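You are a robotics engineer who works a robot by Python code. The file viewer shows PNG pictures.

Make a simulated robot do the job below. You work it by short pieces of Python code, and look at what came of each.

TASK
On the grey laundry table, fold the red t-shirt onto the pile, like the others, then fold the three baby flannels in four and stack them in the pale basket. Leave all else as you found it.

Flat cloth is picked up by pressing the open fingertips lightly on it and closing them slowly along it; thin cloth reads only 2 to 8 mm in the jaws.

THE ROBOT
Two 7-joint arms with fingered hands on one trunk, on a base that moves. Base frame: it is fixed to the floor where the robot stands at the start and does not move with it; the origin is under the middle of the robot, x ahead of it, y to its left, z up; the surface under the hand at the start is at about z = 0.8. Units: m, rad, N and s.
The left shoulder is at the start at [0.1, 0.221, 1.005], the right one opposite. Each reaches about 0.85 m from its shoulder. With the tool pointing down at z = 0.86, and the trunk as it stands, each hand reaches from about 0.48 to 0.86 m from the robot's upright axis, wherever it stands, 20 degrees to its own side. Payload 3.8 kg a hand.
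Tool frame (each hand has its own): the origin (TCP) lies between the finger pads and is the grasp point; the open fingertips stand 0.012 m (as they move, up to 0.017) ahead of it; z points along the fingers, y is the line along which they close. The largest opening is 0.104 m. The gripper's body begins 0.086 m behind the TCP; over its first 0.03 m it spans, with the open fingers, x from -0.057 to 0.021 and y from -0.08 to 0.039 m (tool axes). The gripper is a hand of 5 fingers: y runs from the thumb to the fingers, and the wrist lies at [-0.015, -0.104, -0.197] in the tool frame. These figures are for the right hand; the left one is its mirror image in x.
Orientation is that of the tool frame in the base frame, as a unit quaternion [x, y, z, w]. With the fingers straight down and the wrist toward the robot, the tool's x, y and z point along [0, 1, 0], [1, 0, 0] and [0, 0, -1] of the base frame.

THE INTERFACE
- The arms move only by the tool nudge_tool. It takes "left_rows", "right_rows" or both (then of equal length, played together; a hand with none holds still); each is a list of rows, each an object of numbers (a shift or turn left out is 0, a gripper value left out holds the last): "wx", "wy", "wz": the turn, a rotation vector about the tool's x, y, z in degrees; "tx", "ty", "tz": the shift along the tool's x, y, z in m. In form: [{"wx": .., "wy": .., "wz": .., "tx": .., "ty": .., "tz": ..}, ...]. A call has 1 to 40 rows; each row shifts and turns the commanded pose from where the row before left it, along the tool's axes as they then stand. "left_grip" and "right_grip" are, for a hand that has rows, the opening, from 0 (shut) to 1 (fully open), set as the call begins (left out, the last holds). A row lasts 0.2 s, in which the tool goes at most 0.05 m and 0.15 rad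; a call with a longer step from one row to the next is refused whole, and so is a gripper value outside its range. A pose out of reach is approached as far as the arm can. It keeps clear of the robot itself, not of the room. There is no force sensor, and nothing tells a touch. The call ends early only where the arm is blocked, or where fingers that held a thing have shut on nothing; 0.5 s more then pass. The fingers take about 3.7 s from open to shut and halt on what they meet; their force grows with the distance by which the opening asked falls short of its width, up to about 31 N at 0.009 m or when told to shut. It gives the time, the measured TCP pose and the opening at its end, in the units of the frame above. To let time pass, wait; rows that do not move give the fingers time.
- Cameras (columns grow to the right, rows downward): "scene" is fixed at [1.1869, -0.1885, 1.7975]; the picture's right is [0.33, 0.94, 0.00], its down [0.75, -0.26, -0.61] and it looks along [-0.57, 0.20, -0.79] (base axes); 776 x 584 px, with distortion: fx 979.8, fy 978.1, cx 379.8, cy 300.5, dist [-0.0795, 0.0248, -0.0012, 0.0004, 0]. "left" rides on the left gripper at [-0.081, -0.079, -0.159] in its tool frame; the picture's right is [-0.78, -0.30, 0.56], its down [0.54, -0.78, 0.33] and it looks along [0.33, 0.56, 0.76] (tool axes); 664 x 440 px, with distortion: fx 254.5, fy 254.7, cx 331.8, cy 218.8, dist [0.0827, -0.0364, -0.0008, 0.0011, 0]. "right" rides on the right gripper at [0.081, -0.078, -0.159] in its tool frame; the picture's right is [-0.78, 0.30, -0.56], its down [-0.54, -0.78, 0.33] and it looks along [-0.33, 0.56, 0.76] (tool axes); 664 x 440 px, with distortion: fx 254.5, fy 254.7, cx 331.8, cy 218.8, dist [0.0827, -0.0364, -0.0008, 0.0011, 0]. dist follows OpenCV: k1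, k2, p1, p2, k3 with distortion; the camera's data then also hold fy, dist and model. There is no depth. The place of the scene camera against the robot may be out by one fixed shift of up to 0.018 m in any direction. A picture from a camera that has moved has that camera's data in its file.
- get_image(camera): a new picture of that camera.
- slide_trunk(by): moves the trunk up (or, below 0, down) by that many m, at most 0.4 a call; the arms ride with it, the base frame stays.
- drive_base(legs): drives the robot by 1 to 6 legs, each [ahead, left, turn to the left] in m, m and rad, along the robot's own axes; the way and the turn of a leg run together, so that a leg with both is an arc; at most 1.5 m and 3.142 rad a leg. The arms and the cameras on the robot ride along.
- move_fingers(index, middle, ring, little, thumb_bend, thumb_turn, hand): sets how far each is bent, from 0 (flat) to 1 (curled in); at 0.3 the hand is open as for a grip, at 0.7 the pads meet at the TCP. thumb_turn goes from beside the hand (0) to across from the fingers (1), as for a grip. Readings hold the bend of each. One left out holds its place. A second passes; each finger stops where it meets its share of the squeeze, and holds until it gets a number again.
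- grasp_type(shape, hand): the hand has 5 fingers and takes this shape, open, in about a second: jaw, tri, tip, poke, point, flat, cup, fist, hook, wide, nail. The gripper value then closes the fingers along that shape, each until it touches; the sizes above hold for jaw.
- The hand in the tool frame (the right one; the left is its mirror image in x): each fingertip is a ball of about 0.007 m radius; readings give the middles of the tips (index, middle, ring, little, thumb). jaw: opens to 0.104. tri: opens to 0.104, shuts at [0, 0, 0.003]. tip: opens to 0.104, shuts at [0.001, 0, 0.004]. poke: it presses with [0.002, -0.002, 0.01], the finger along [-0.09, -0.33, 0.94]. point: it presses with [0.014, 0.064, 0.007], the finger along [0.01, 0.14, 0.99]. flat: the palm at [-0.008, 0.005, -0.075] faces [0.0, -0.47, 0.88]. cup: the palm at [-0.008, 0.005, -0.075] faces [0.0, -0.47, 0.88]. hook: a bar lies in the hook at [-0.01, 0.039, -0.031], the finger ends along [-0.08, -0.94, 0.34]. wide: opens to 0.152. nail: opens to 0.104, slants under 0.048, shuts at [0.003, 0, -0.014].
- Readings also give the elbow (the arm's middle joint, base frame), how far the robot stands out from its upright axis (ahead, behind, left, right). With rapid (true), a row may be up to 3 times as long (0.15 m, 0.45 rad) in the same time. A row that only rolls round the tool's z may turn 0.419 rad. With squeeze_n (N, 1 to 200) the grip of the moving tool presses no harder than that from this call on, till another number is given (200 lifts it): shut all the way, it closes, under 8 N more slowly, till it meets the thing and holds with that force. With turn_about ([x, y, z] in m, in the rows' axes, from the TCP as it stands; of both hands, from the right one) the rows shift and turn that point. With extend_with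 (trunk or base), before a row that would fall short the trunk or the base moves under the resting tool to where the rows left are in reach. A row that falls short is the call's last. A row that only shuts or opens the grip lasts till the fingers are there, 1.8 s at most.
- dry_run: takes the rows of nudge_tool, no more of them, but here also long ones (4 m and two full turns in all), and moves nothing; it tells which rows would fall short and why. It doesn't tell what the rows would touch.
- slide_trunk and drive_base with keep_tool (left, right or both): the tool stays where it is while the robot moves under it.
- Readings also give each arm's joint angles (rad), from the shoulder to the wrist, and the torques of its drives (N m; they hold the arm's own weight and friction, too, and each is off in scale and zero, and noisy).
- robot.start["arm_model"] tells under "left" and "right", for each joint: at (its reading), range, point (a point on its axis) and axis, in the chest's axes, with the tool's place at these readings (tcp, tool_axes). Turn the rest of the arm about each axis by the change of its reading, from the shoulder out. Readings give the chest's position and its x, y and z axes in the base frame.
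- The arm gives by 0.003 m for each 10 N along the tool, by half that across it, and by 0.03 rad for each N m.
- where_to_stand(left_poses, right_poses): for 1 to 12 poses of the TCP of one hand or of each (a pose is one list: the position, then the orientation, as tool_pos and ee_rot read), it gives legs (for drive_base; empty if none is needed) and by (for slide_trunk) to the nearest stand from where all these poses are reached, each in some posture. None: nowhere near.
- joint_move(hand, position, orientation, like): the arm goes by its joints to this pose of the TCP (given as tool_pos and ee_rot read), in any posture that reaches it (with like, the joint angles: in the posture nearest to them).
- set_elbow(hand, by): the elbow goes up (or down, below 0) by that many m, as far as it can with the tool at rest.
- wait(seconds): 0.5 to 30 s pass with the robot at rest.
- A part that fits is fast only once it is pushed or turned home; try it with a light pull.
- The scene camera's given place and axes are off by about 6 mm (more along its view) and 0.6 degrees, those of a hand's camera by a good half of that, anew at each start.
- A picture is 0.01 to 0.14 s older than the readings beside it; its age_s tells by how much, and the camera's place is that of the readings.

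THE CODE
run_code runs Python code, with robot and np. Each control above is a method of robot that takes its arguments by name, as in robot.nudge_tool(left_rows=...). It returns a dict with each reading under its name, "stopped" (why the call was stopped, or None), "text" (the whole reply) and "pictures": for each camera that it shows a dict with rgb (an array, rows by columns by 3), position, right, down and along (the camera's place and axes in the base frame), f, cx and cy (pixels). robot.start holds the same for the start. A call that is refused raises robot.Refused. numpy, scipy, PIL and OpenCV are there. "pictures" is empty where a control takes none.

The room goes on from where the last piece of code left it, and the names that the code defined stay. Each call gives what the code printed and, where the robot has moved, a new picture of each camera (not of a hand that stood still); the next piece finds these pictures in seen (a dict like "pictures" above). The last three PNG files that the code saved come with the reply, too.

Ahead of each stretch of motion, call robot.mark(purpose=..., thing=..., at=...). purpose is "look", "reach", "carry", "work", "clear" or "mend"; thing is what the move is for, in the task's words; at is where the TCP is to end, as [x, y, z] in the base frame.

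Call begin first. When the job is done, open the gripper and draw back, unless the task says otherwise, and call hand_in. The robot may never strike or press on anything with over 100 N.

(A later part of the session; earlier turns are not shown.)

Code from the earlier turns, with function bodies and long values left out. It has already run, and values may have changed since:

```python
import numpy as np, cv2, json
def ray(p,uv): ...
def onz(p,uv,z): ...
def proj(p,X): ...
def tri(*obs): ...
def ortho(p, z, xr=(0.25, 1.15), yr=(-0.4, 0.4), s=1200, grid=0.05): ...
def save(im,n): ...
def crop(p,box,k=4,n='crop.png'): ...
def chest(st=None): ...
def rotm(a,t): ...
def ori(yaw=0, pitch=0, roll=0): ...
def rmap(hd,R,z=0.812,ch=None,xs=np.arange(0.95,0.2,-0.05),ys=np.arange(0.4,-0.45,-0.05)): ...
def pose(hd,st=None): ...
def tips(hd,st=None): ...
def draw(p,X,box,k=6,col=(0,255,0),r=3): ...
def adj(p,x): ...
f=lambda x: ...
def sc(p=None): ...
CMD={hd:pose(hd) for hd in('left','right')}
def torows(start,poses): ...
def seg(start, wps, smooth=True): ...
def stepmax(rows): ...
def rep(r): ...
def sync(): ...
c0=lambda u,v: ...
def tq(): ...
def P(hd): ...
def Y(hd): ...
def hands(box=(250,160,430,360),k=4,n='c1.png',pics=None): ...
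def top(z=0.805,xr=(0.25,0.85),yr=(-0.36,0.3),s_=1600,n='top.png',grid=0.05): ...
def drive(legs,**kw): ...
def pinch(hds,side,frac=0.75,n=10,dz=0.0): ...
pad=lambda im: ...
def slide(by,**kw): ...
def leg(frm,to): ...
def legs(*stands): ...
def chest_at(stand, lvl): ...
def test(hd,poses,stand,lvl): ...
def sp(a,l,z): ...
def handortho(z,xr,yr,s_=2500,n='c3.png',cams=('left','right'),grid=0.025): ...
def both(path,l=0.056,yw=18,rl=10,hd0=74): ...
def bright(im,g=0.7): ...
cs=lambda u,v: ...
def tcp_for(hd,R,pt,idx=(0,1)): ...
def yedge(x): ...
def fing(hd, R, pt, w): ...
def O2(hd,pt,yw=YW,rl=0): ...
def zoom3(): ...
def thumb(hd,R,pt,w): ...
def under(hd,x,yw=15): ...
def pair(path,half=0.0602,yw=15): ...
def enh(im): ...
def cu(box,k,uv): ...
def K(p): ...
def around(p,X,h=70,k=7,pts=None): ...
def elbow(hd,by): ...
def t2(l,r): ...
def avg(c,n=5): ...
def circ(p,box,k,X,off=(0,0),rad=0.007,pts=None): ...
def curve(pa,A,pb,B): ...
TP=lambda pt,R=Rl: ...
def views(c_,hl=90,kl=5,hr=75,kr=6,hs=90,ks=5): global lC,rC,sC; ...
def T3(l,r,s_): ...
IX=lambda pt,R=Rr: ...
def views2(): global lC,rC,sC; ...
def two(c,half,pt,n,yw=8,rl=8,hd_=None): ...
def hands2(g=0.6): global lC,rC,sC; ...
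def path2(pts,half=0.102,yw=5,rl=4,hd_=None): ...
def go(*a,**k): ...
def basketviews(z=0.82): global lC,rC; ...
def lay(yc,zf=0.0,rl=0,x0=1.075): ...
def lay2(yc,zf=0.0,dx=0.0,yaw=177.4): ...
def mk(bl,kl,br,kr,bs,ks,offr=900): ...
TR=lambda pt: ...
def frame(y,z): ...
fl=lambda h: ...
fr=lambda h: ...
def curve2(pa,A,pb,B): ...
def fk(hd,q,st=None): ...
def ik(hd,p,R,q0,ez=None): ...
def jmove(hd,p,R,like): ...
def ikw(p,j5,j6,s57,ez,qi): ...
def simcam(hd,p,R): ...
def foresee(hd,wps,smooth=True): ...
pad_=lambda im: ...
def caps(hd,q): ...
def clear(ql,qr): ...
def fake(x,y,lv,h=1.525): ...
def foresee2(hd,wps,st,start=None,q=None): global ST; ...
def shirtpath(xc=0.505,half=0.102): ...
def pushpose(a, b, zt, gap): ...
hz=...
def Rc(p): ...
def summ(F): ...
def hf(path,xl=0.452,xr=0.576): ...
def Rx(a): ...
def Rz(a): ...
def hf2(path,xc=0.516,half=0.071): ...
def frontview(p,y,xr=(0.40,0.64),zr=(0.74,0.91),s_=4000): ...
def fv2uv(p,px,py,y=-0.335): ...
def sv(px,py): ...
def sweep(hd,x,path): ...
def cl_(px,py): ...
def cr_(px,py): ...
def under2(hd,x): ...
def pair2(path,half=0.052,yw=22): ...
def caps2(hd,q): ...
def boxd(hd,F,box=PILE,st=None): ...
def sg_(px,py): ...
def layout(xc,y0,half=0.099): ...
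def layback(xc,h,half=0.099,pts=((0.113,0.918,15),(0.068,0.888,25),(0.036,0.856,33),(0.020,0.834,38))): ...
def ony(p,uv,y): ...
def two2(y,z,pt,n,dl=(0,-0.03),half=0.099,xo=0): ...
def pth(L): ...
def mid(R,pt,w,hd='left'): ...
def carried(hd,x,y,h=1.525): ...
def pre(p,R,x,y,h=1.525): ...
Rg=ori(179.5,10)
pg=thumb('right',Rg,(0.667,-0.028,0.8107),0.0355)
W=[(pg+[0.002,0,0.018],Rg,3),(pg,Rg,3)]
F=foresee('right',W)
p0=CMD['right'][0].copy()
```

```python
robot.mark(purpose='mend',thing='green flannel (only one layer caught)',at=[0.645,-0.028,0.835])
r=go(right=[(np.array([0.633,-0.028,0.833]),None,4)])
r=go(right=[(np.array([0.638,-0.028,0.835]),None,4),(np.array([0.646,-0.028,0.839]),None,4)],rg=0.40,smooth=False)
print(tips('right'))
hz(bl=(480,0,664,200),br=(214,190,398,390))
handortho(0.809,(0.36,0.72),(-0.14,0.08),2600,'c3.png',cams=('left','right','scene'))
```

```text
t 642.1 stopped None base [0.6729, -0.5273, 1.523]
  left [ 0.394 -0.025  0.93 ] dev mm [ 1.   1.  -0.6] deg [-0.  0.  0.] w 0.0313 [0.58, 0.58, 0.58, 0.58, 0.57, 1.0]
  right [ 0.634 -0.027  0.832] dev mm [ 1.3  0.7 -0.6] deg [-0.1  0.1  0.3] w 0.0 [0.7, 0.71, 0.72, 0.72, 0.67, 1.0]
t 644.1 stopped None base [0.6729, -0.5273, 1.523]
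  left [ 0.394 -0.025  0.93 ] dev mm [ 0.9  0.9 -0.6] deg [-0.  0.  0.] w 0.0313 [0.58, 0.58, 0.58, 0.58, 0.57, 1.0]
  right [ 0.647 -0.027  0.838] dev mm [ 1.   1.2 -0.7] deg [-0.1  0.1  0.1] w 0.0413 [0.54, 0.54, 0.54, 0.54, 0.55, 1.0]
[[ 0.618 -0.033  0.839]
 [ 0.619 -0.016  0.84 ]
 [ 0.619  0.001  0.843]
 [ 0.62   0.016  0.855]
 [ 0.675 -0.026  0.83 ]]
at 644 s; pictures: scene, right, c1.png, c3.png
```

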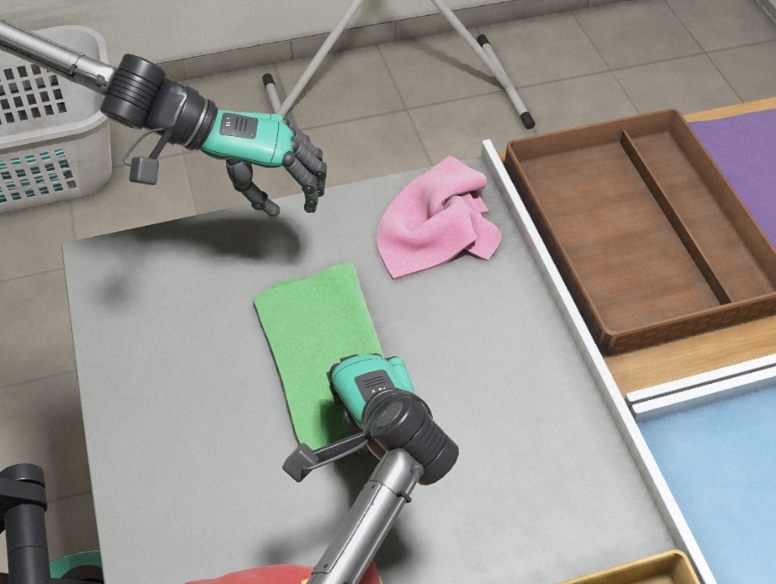

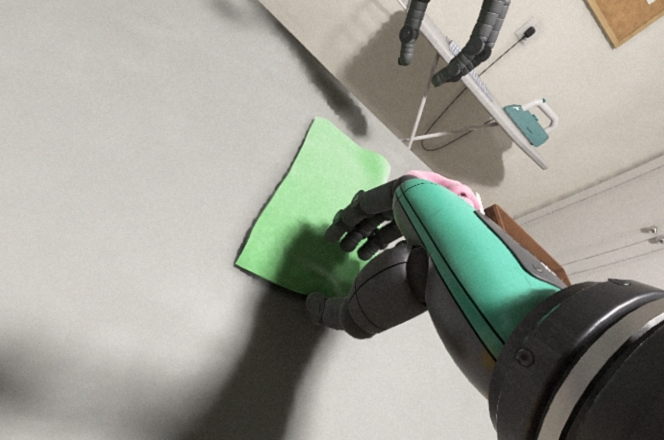

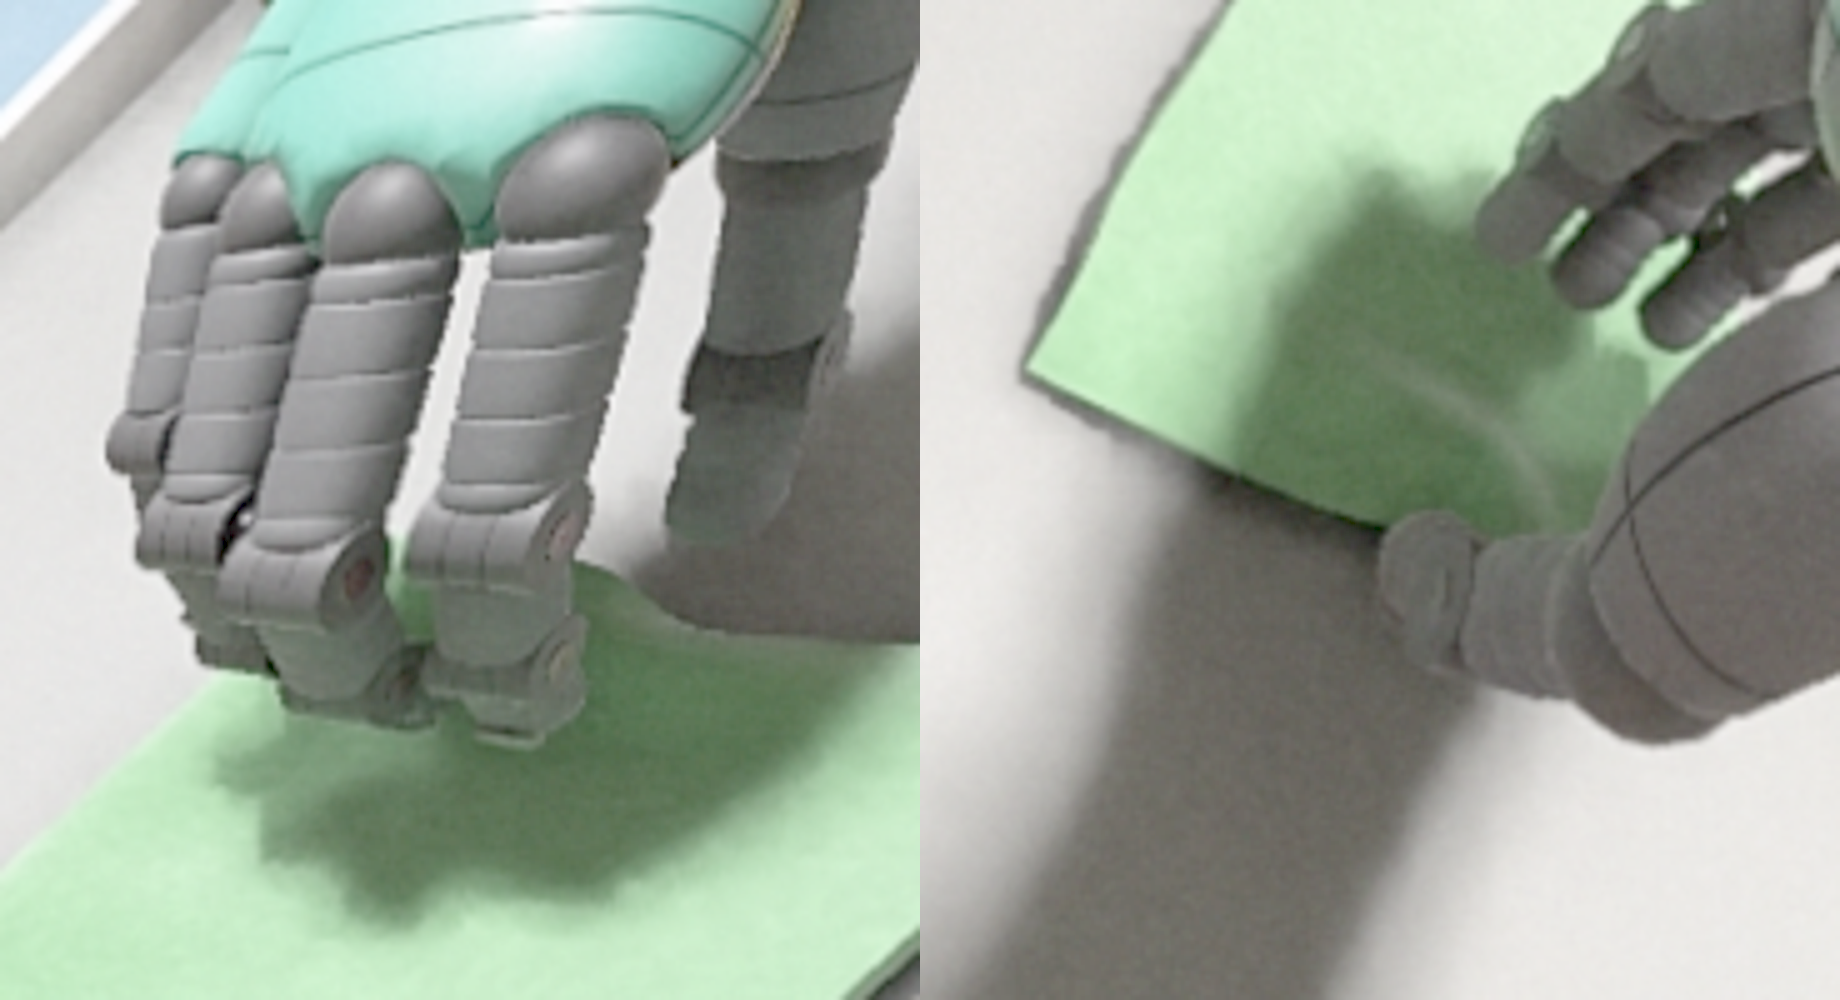

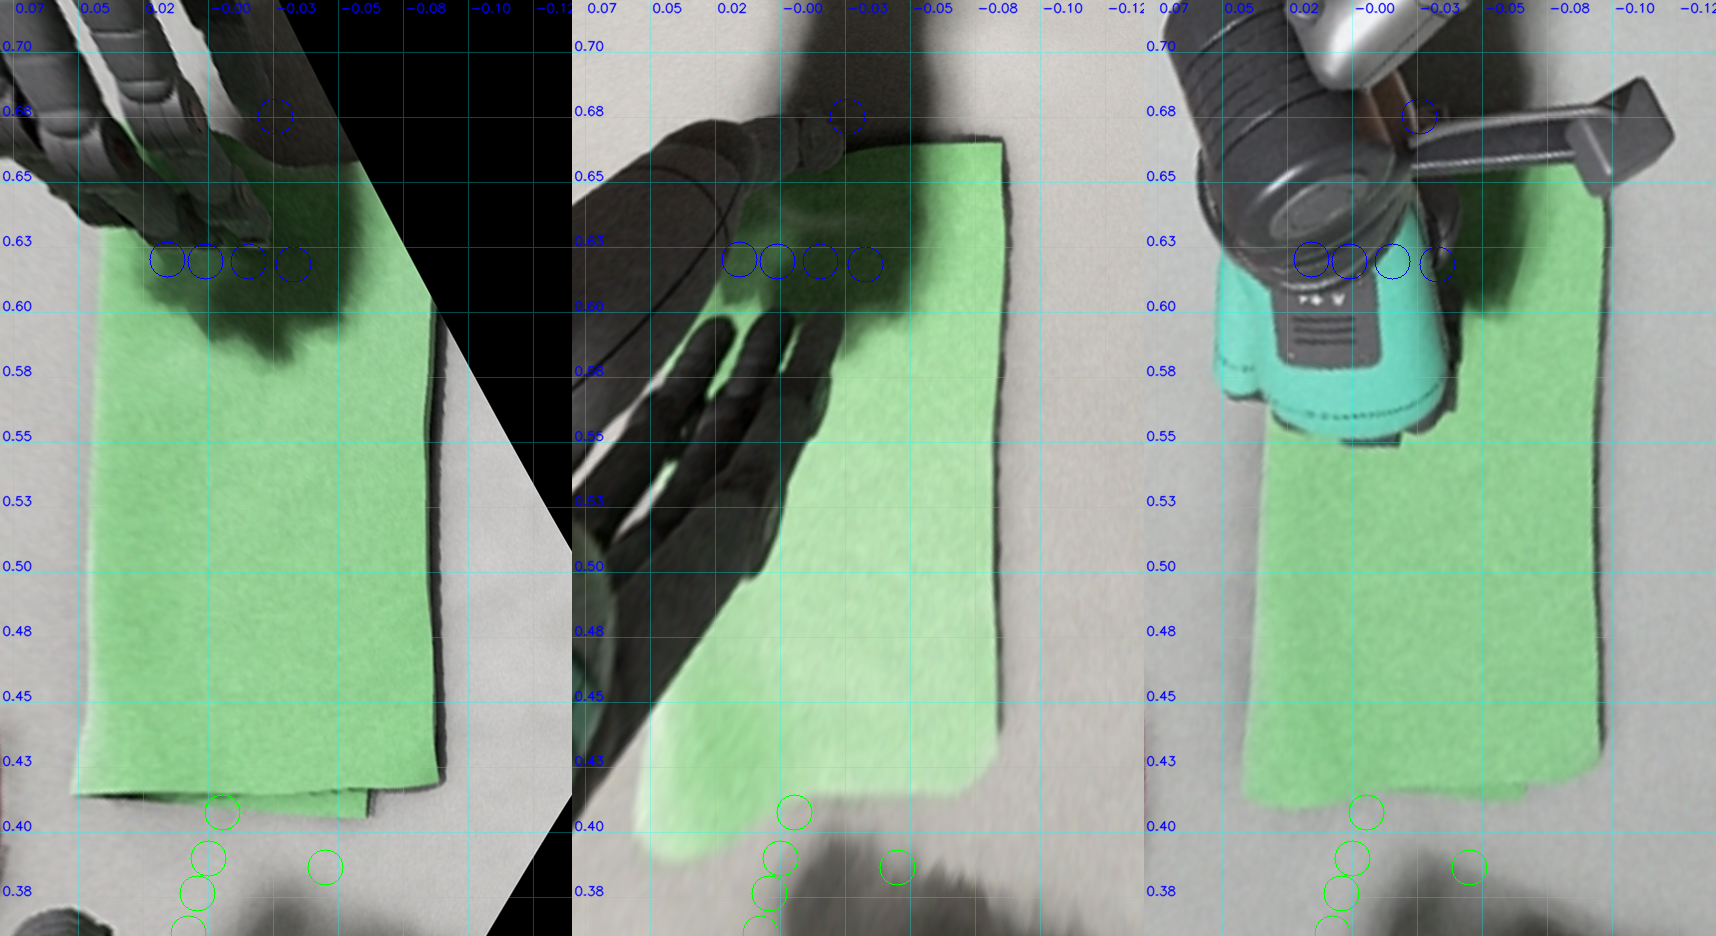

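```python
Rg=ori(180,11)
pg=thumb('right',Rg,(0.673,-0.028,0.8078),0.0413); print(pg)
r=go(right=[(pg,Rg,4)])
print(tips('right'))
hz(bl=(480,0,664,200),br=(214,190,398,390))
```

```text
[ 0.646 -0.028  0.816]
t 645.2 stopped None base [0.673, -0.5273, 1.523]
  left [ 0.394 -0.026  0.931] dev mm [ 1.2  0.1 -0.2] deg [0.  0.1 0. ] w 0.0313 [0.58, 0.58, 0.58, 0.58, 0.57, 1.0]
  right [ 0.648 -0.026  0.82 ] dev mm [1.3 1.5 4.2] deg [ 0.3 -0.1  0. ] w 0.0418 [0.54, 0.54, 0.54, 0.54, 0.54, 1.0]
[[ 0.619 -0.033  0.821]
 [ 0.62  -0.016  0.822]
 [ 0.62   0.001  0.826]
 [ 0.621  0.016  0.837]
 [ 0.675 -0.027  0.812]]
at 645 s; pictures: scene, right, c1.png
```

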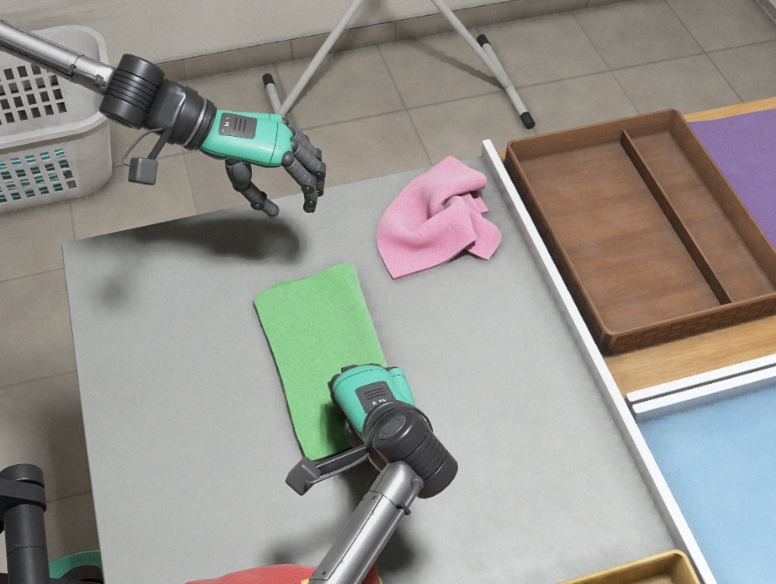

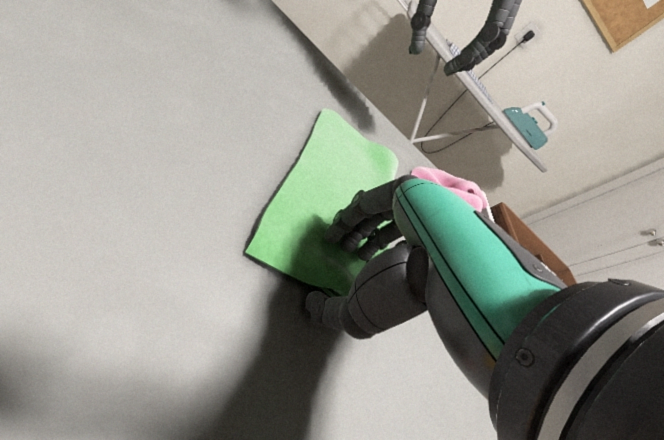

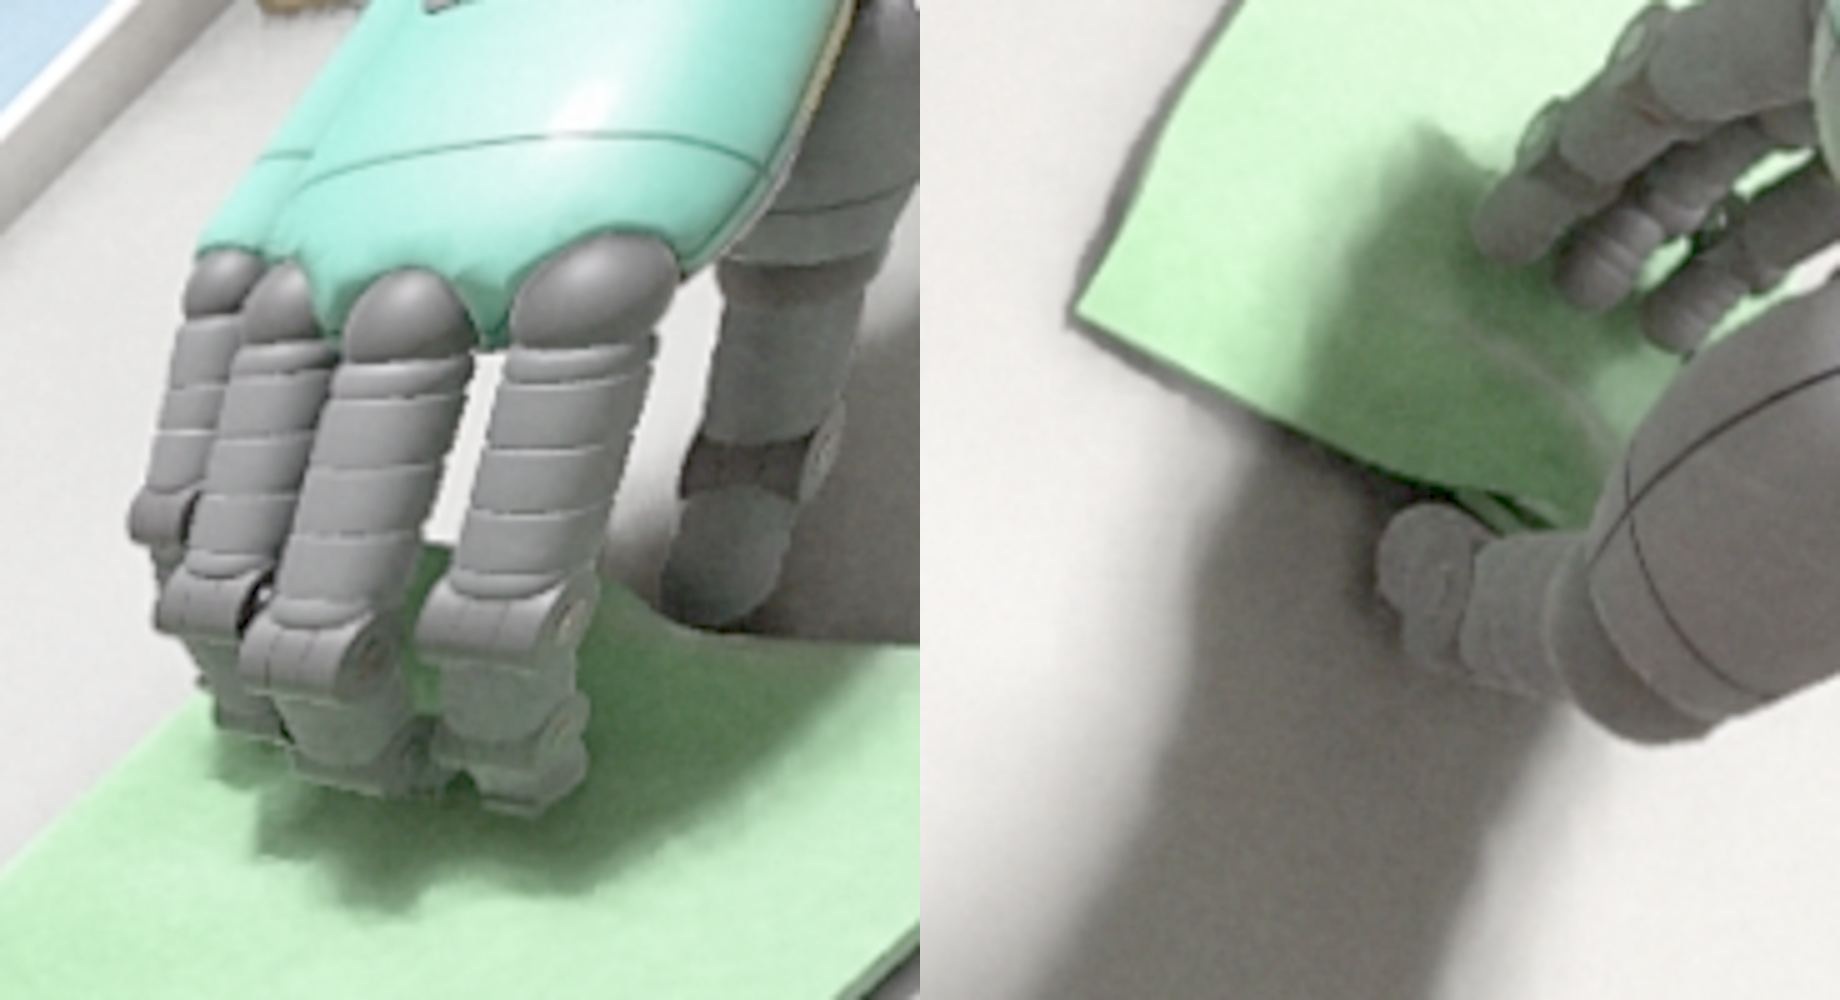

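```python
def scoop(hd,yaw,fpt,zt,seq):
    W=[]
    for w_,pt in seq:
        R=ori(yaw,pt); p=fing(hd,R,(fpt[0],fpt[1],0),w_); p[2]=thumb(hd,R,(0,0,zt),w_)[2]; W.append((p,R,1))
    return W
W=scoop('right',180,(0.6185,-0.028),0.809,[(0.0418,8)]); W[0]=(W[0][0],W[0][1],2)
r=go(right=W); print(tips('right'))
W=scoop('right',180,(0.6185,-0.028),0.809,[(0.036,8.3),(0.0305,9),(0.025,10.2),(0.0195,11.5),(0.014,13.5),(0.009,15.5),(0.007,16),(0.007,16),(0.007,16),(0.007,16)])
r=go(right=W,rg=0,smooth=False)
print(tips('right'))
hz(bl=(480,0,664,200),br=(214,190,398,390))
```

```text
t 646.0 stopped None base [0.6729, -0.5273, 1.525]
  left [ 0.393 -0.026  0.93 ] dev mm [ 0.8  0.5 -0.6] deg [-0.  0.  0.] w 0.0313 [0.58, 0.58, 0.58, 0.58, 0.57, 1.0]
  right [ 0.647 -0.027  0.819] dev mm [0.9 1.3 2.7] deg [ 0.2 -0.1 -0.1] w 0.0418 [0.54, 0.54, 0.54, 0.54, 0.54, 1.0]
[[ 0.619 -0.033  0.818]
 [ 0.62  -0.016  0.819]
 [ 0.62   0.001  0.823]
 [ 0.62   0.016  0.834]
 [ 0.675 -0.027  0.812]]
t 648.5 stopped None base [0.6729, -0.5273, 1.525]
  left [ 0.394 -0.026  0.931] dev mm [ 0.9  0.3 -0.3] deg [-0.  0.  0.] w 0.0313 [0.58, 0.58, 0.58, 0.58, 0.57, 1.0]
  right [ 0.63  -0.026  0.819] dev mm [0.5 1.9 3.8] deg [0.1 0.2 0.1] w 0.0 [0.67, 0.71, 0.71, 0.72, 0.69, 1.0]
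[[ 0.624 -0.033  0.815]
 [ 0.625 -0.016  0.816]
 [ 0.629  0.001  0.817]
 [ 0.631  0.017  0.831]
 [ 0.639 -0.024  0.813]]
at 648 s; pictures: scene, right, c1.png
```

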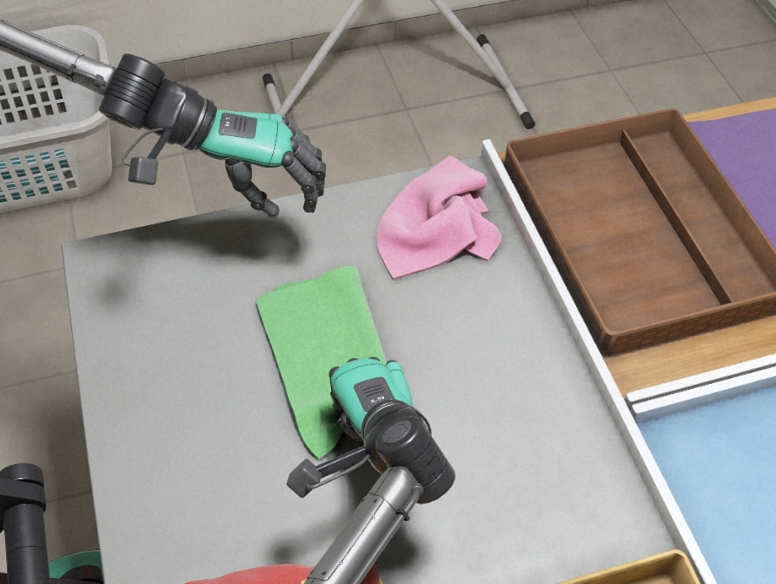

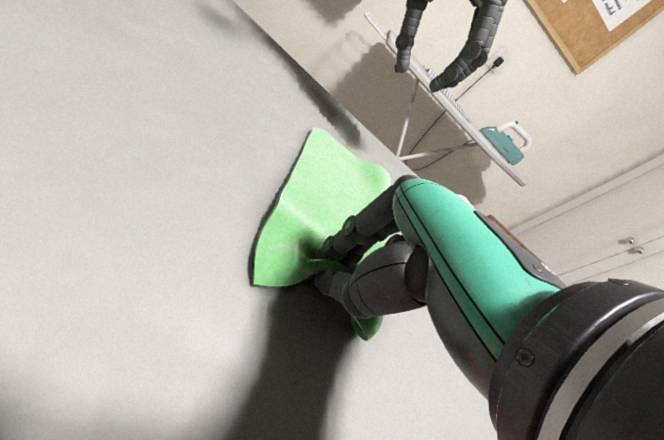

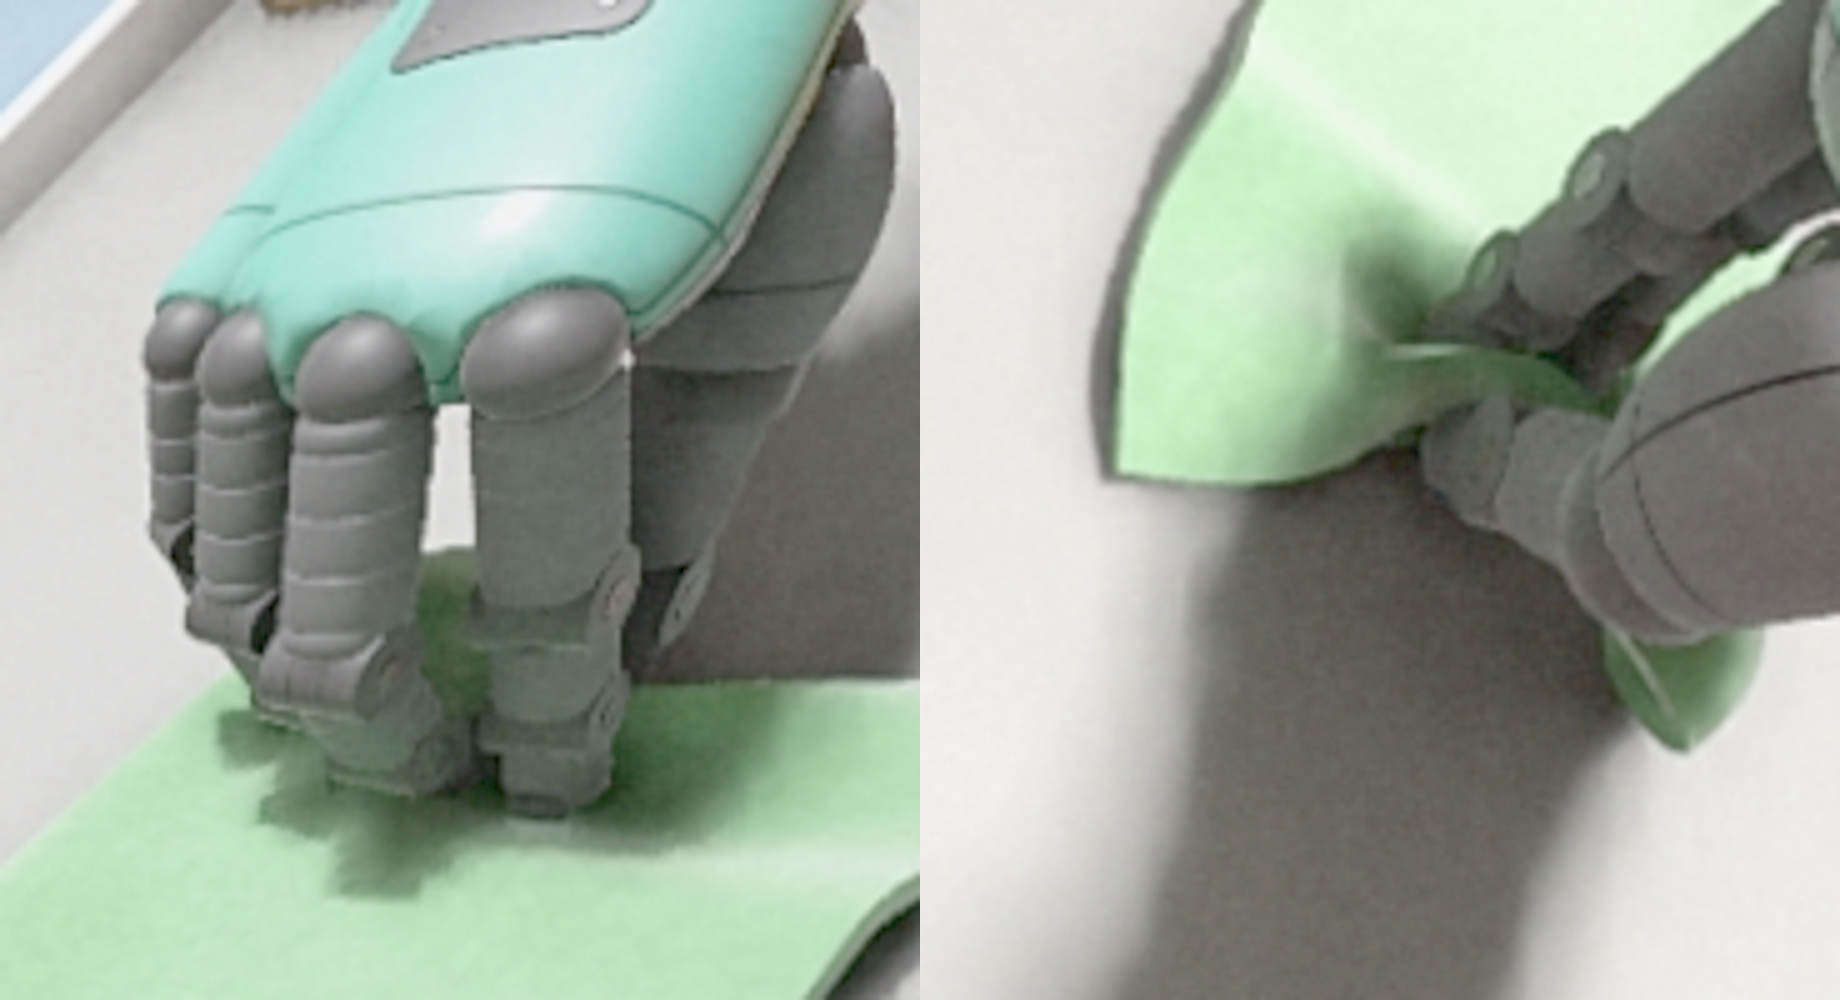

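```python
robot.mark(purpose='carry',thing='green flannel',at=[1.01,0.06,1.13])
p0=CMD['right'][0].copy()
r=go(right=[(p0+[-0.002,0,0.012],None,2),(p0+[-0.012,0,0.055],None,4)])
print(tips('right'))
hz(bl=(480,0,664,200),br=(214,190,398,390))
```

```text
t 650.2 stopped None base [0.6729, -0.5273, 1.523]
  left [ 0.394 -0.025  0.93 ] dev mm [ 0.9  0.9 -0.6] deg [-0.  0.  0.] w 0.0313 [0.58, 0.58, 0.58, 0.58, 0.57, 1.0]
  right [ 0.618 -0.027  0.869] dev mm [ 0.5  1.1 -0.9] deg [-0.2  0.   0.2] w 0.0 [0.68, 0.71, 0.72, 0.72, 0.69, 1.0]
[[ 0.613 -0.034  0.865]
 [ 0.613 -0.014  0.866]
 [ 0.617 -0.     0.867]
 [ 0.619  0.016  0.881]
 [ 0.628 -0.025  0.862]]
at 650 s; pictures: scene, right, c1.png
```

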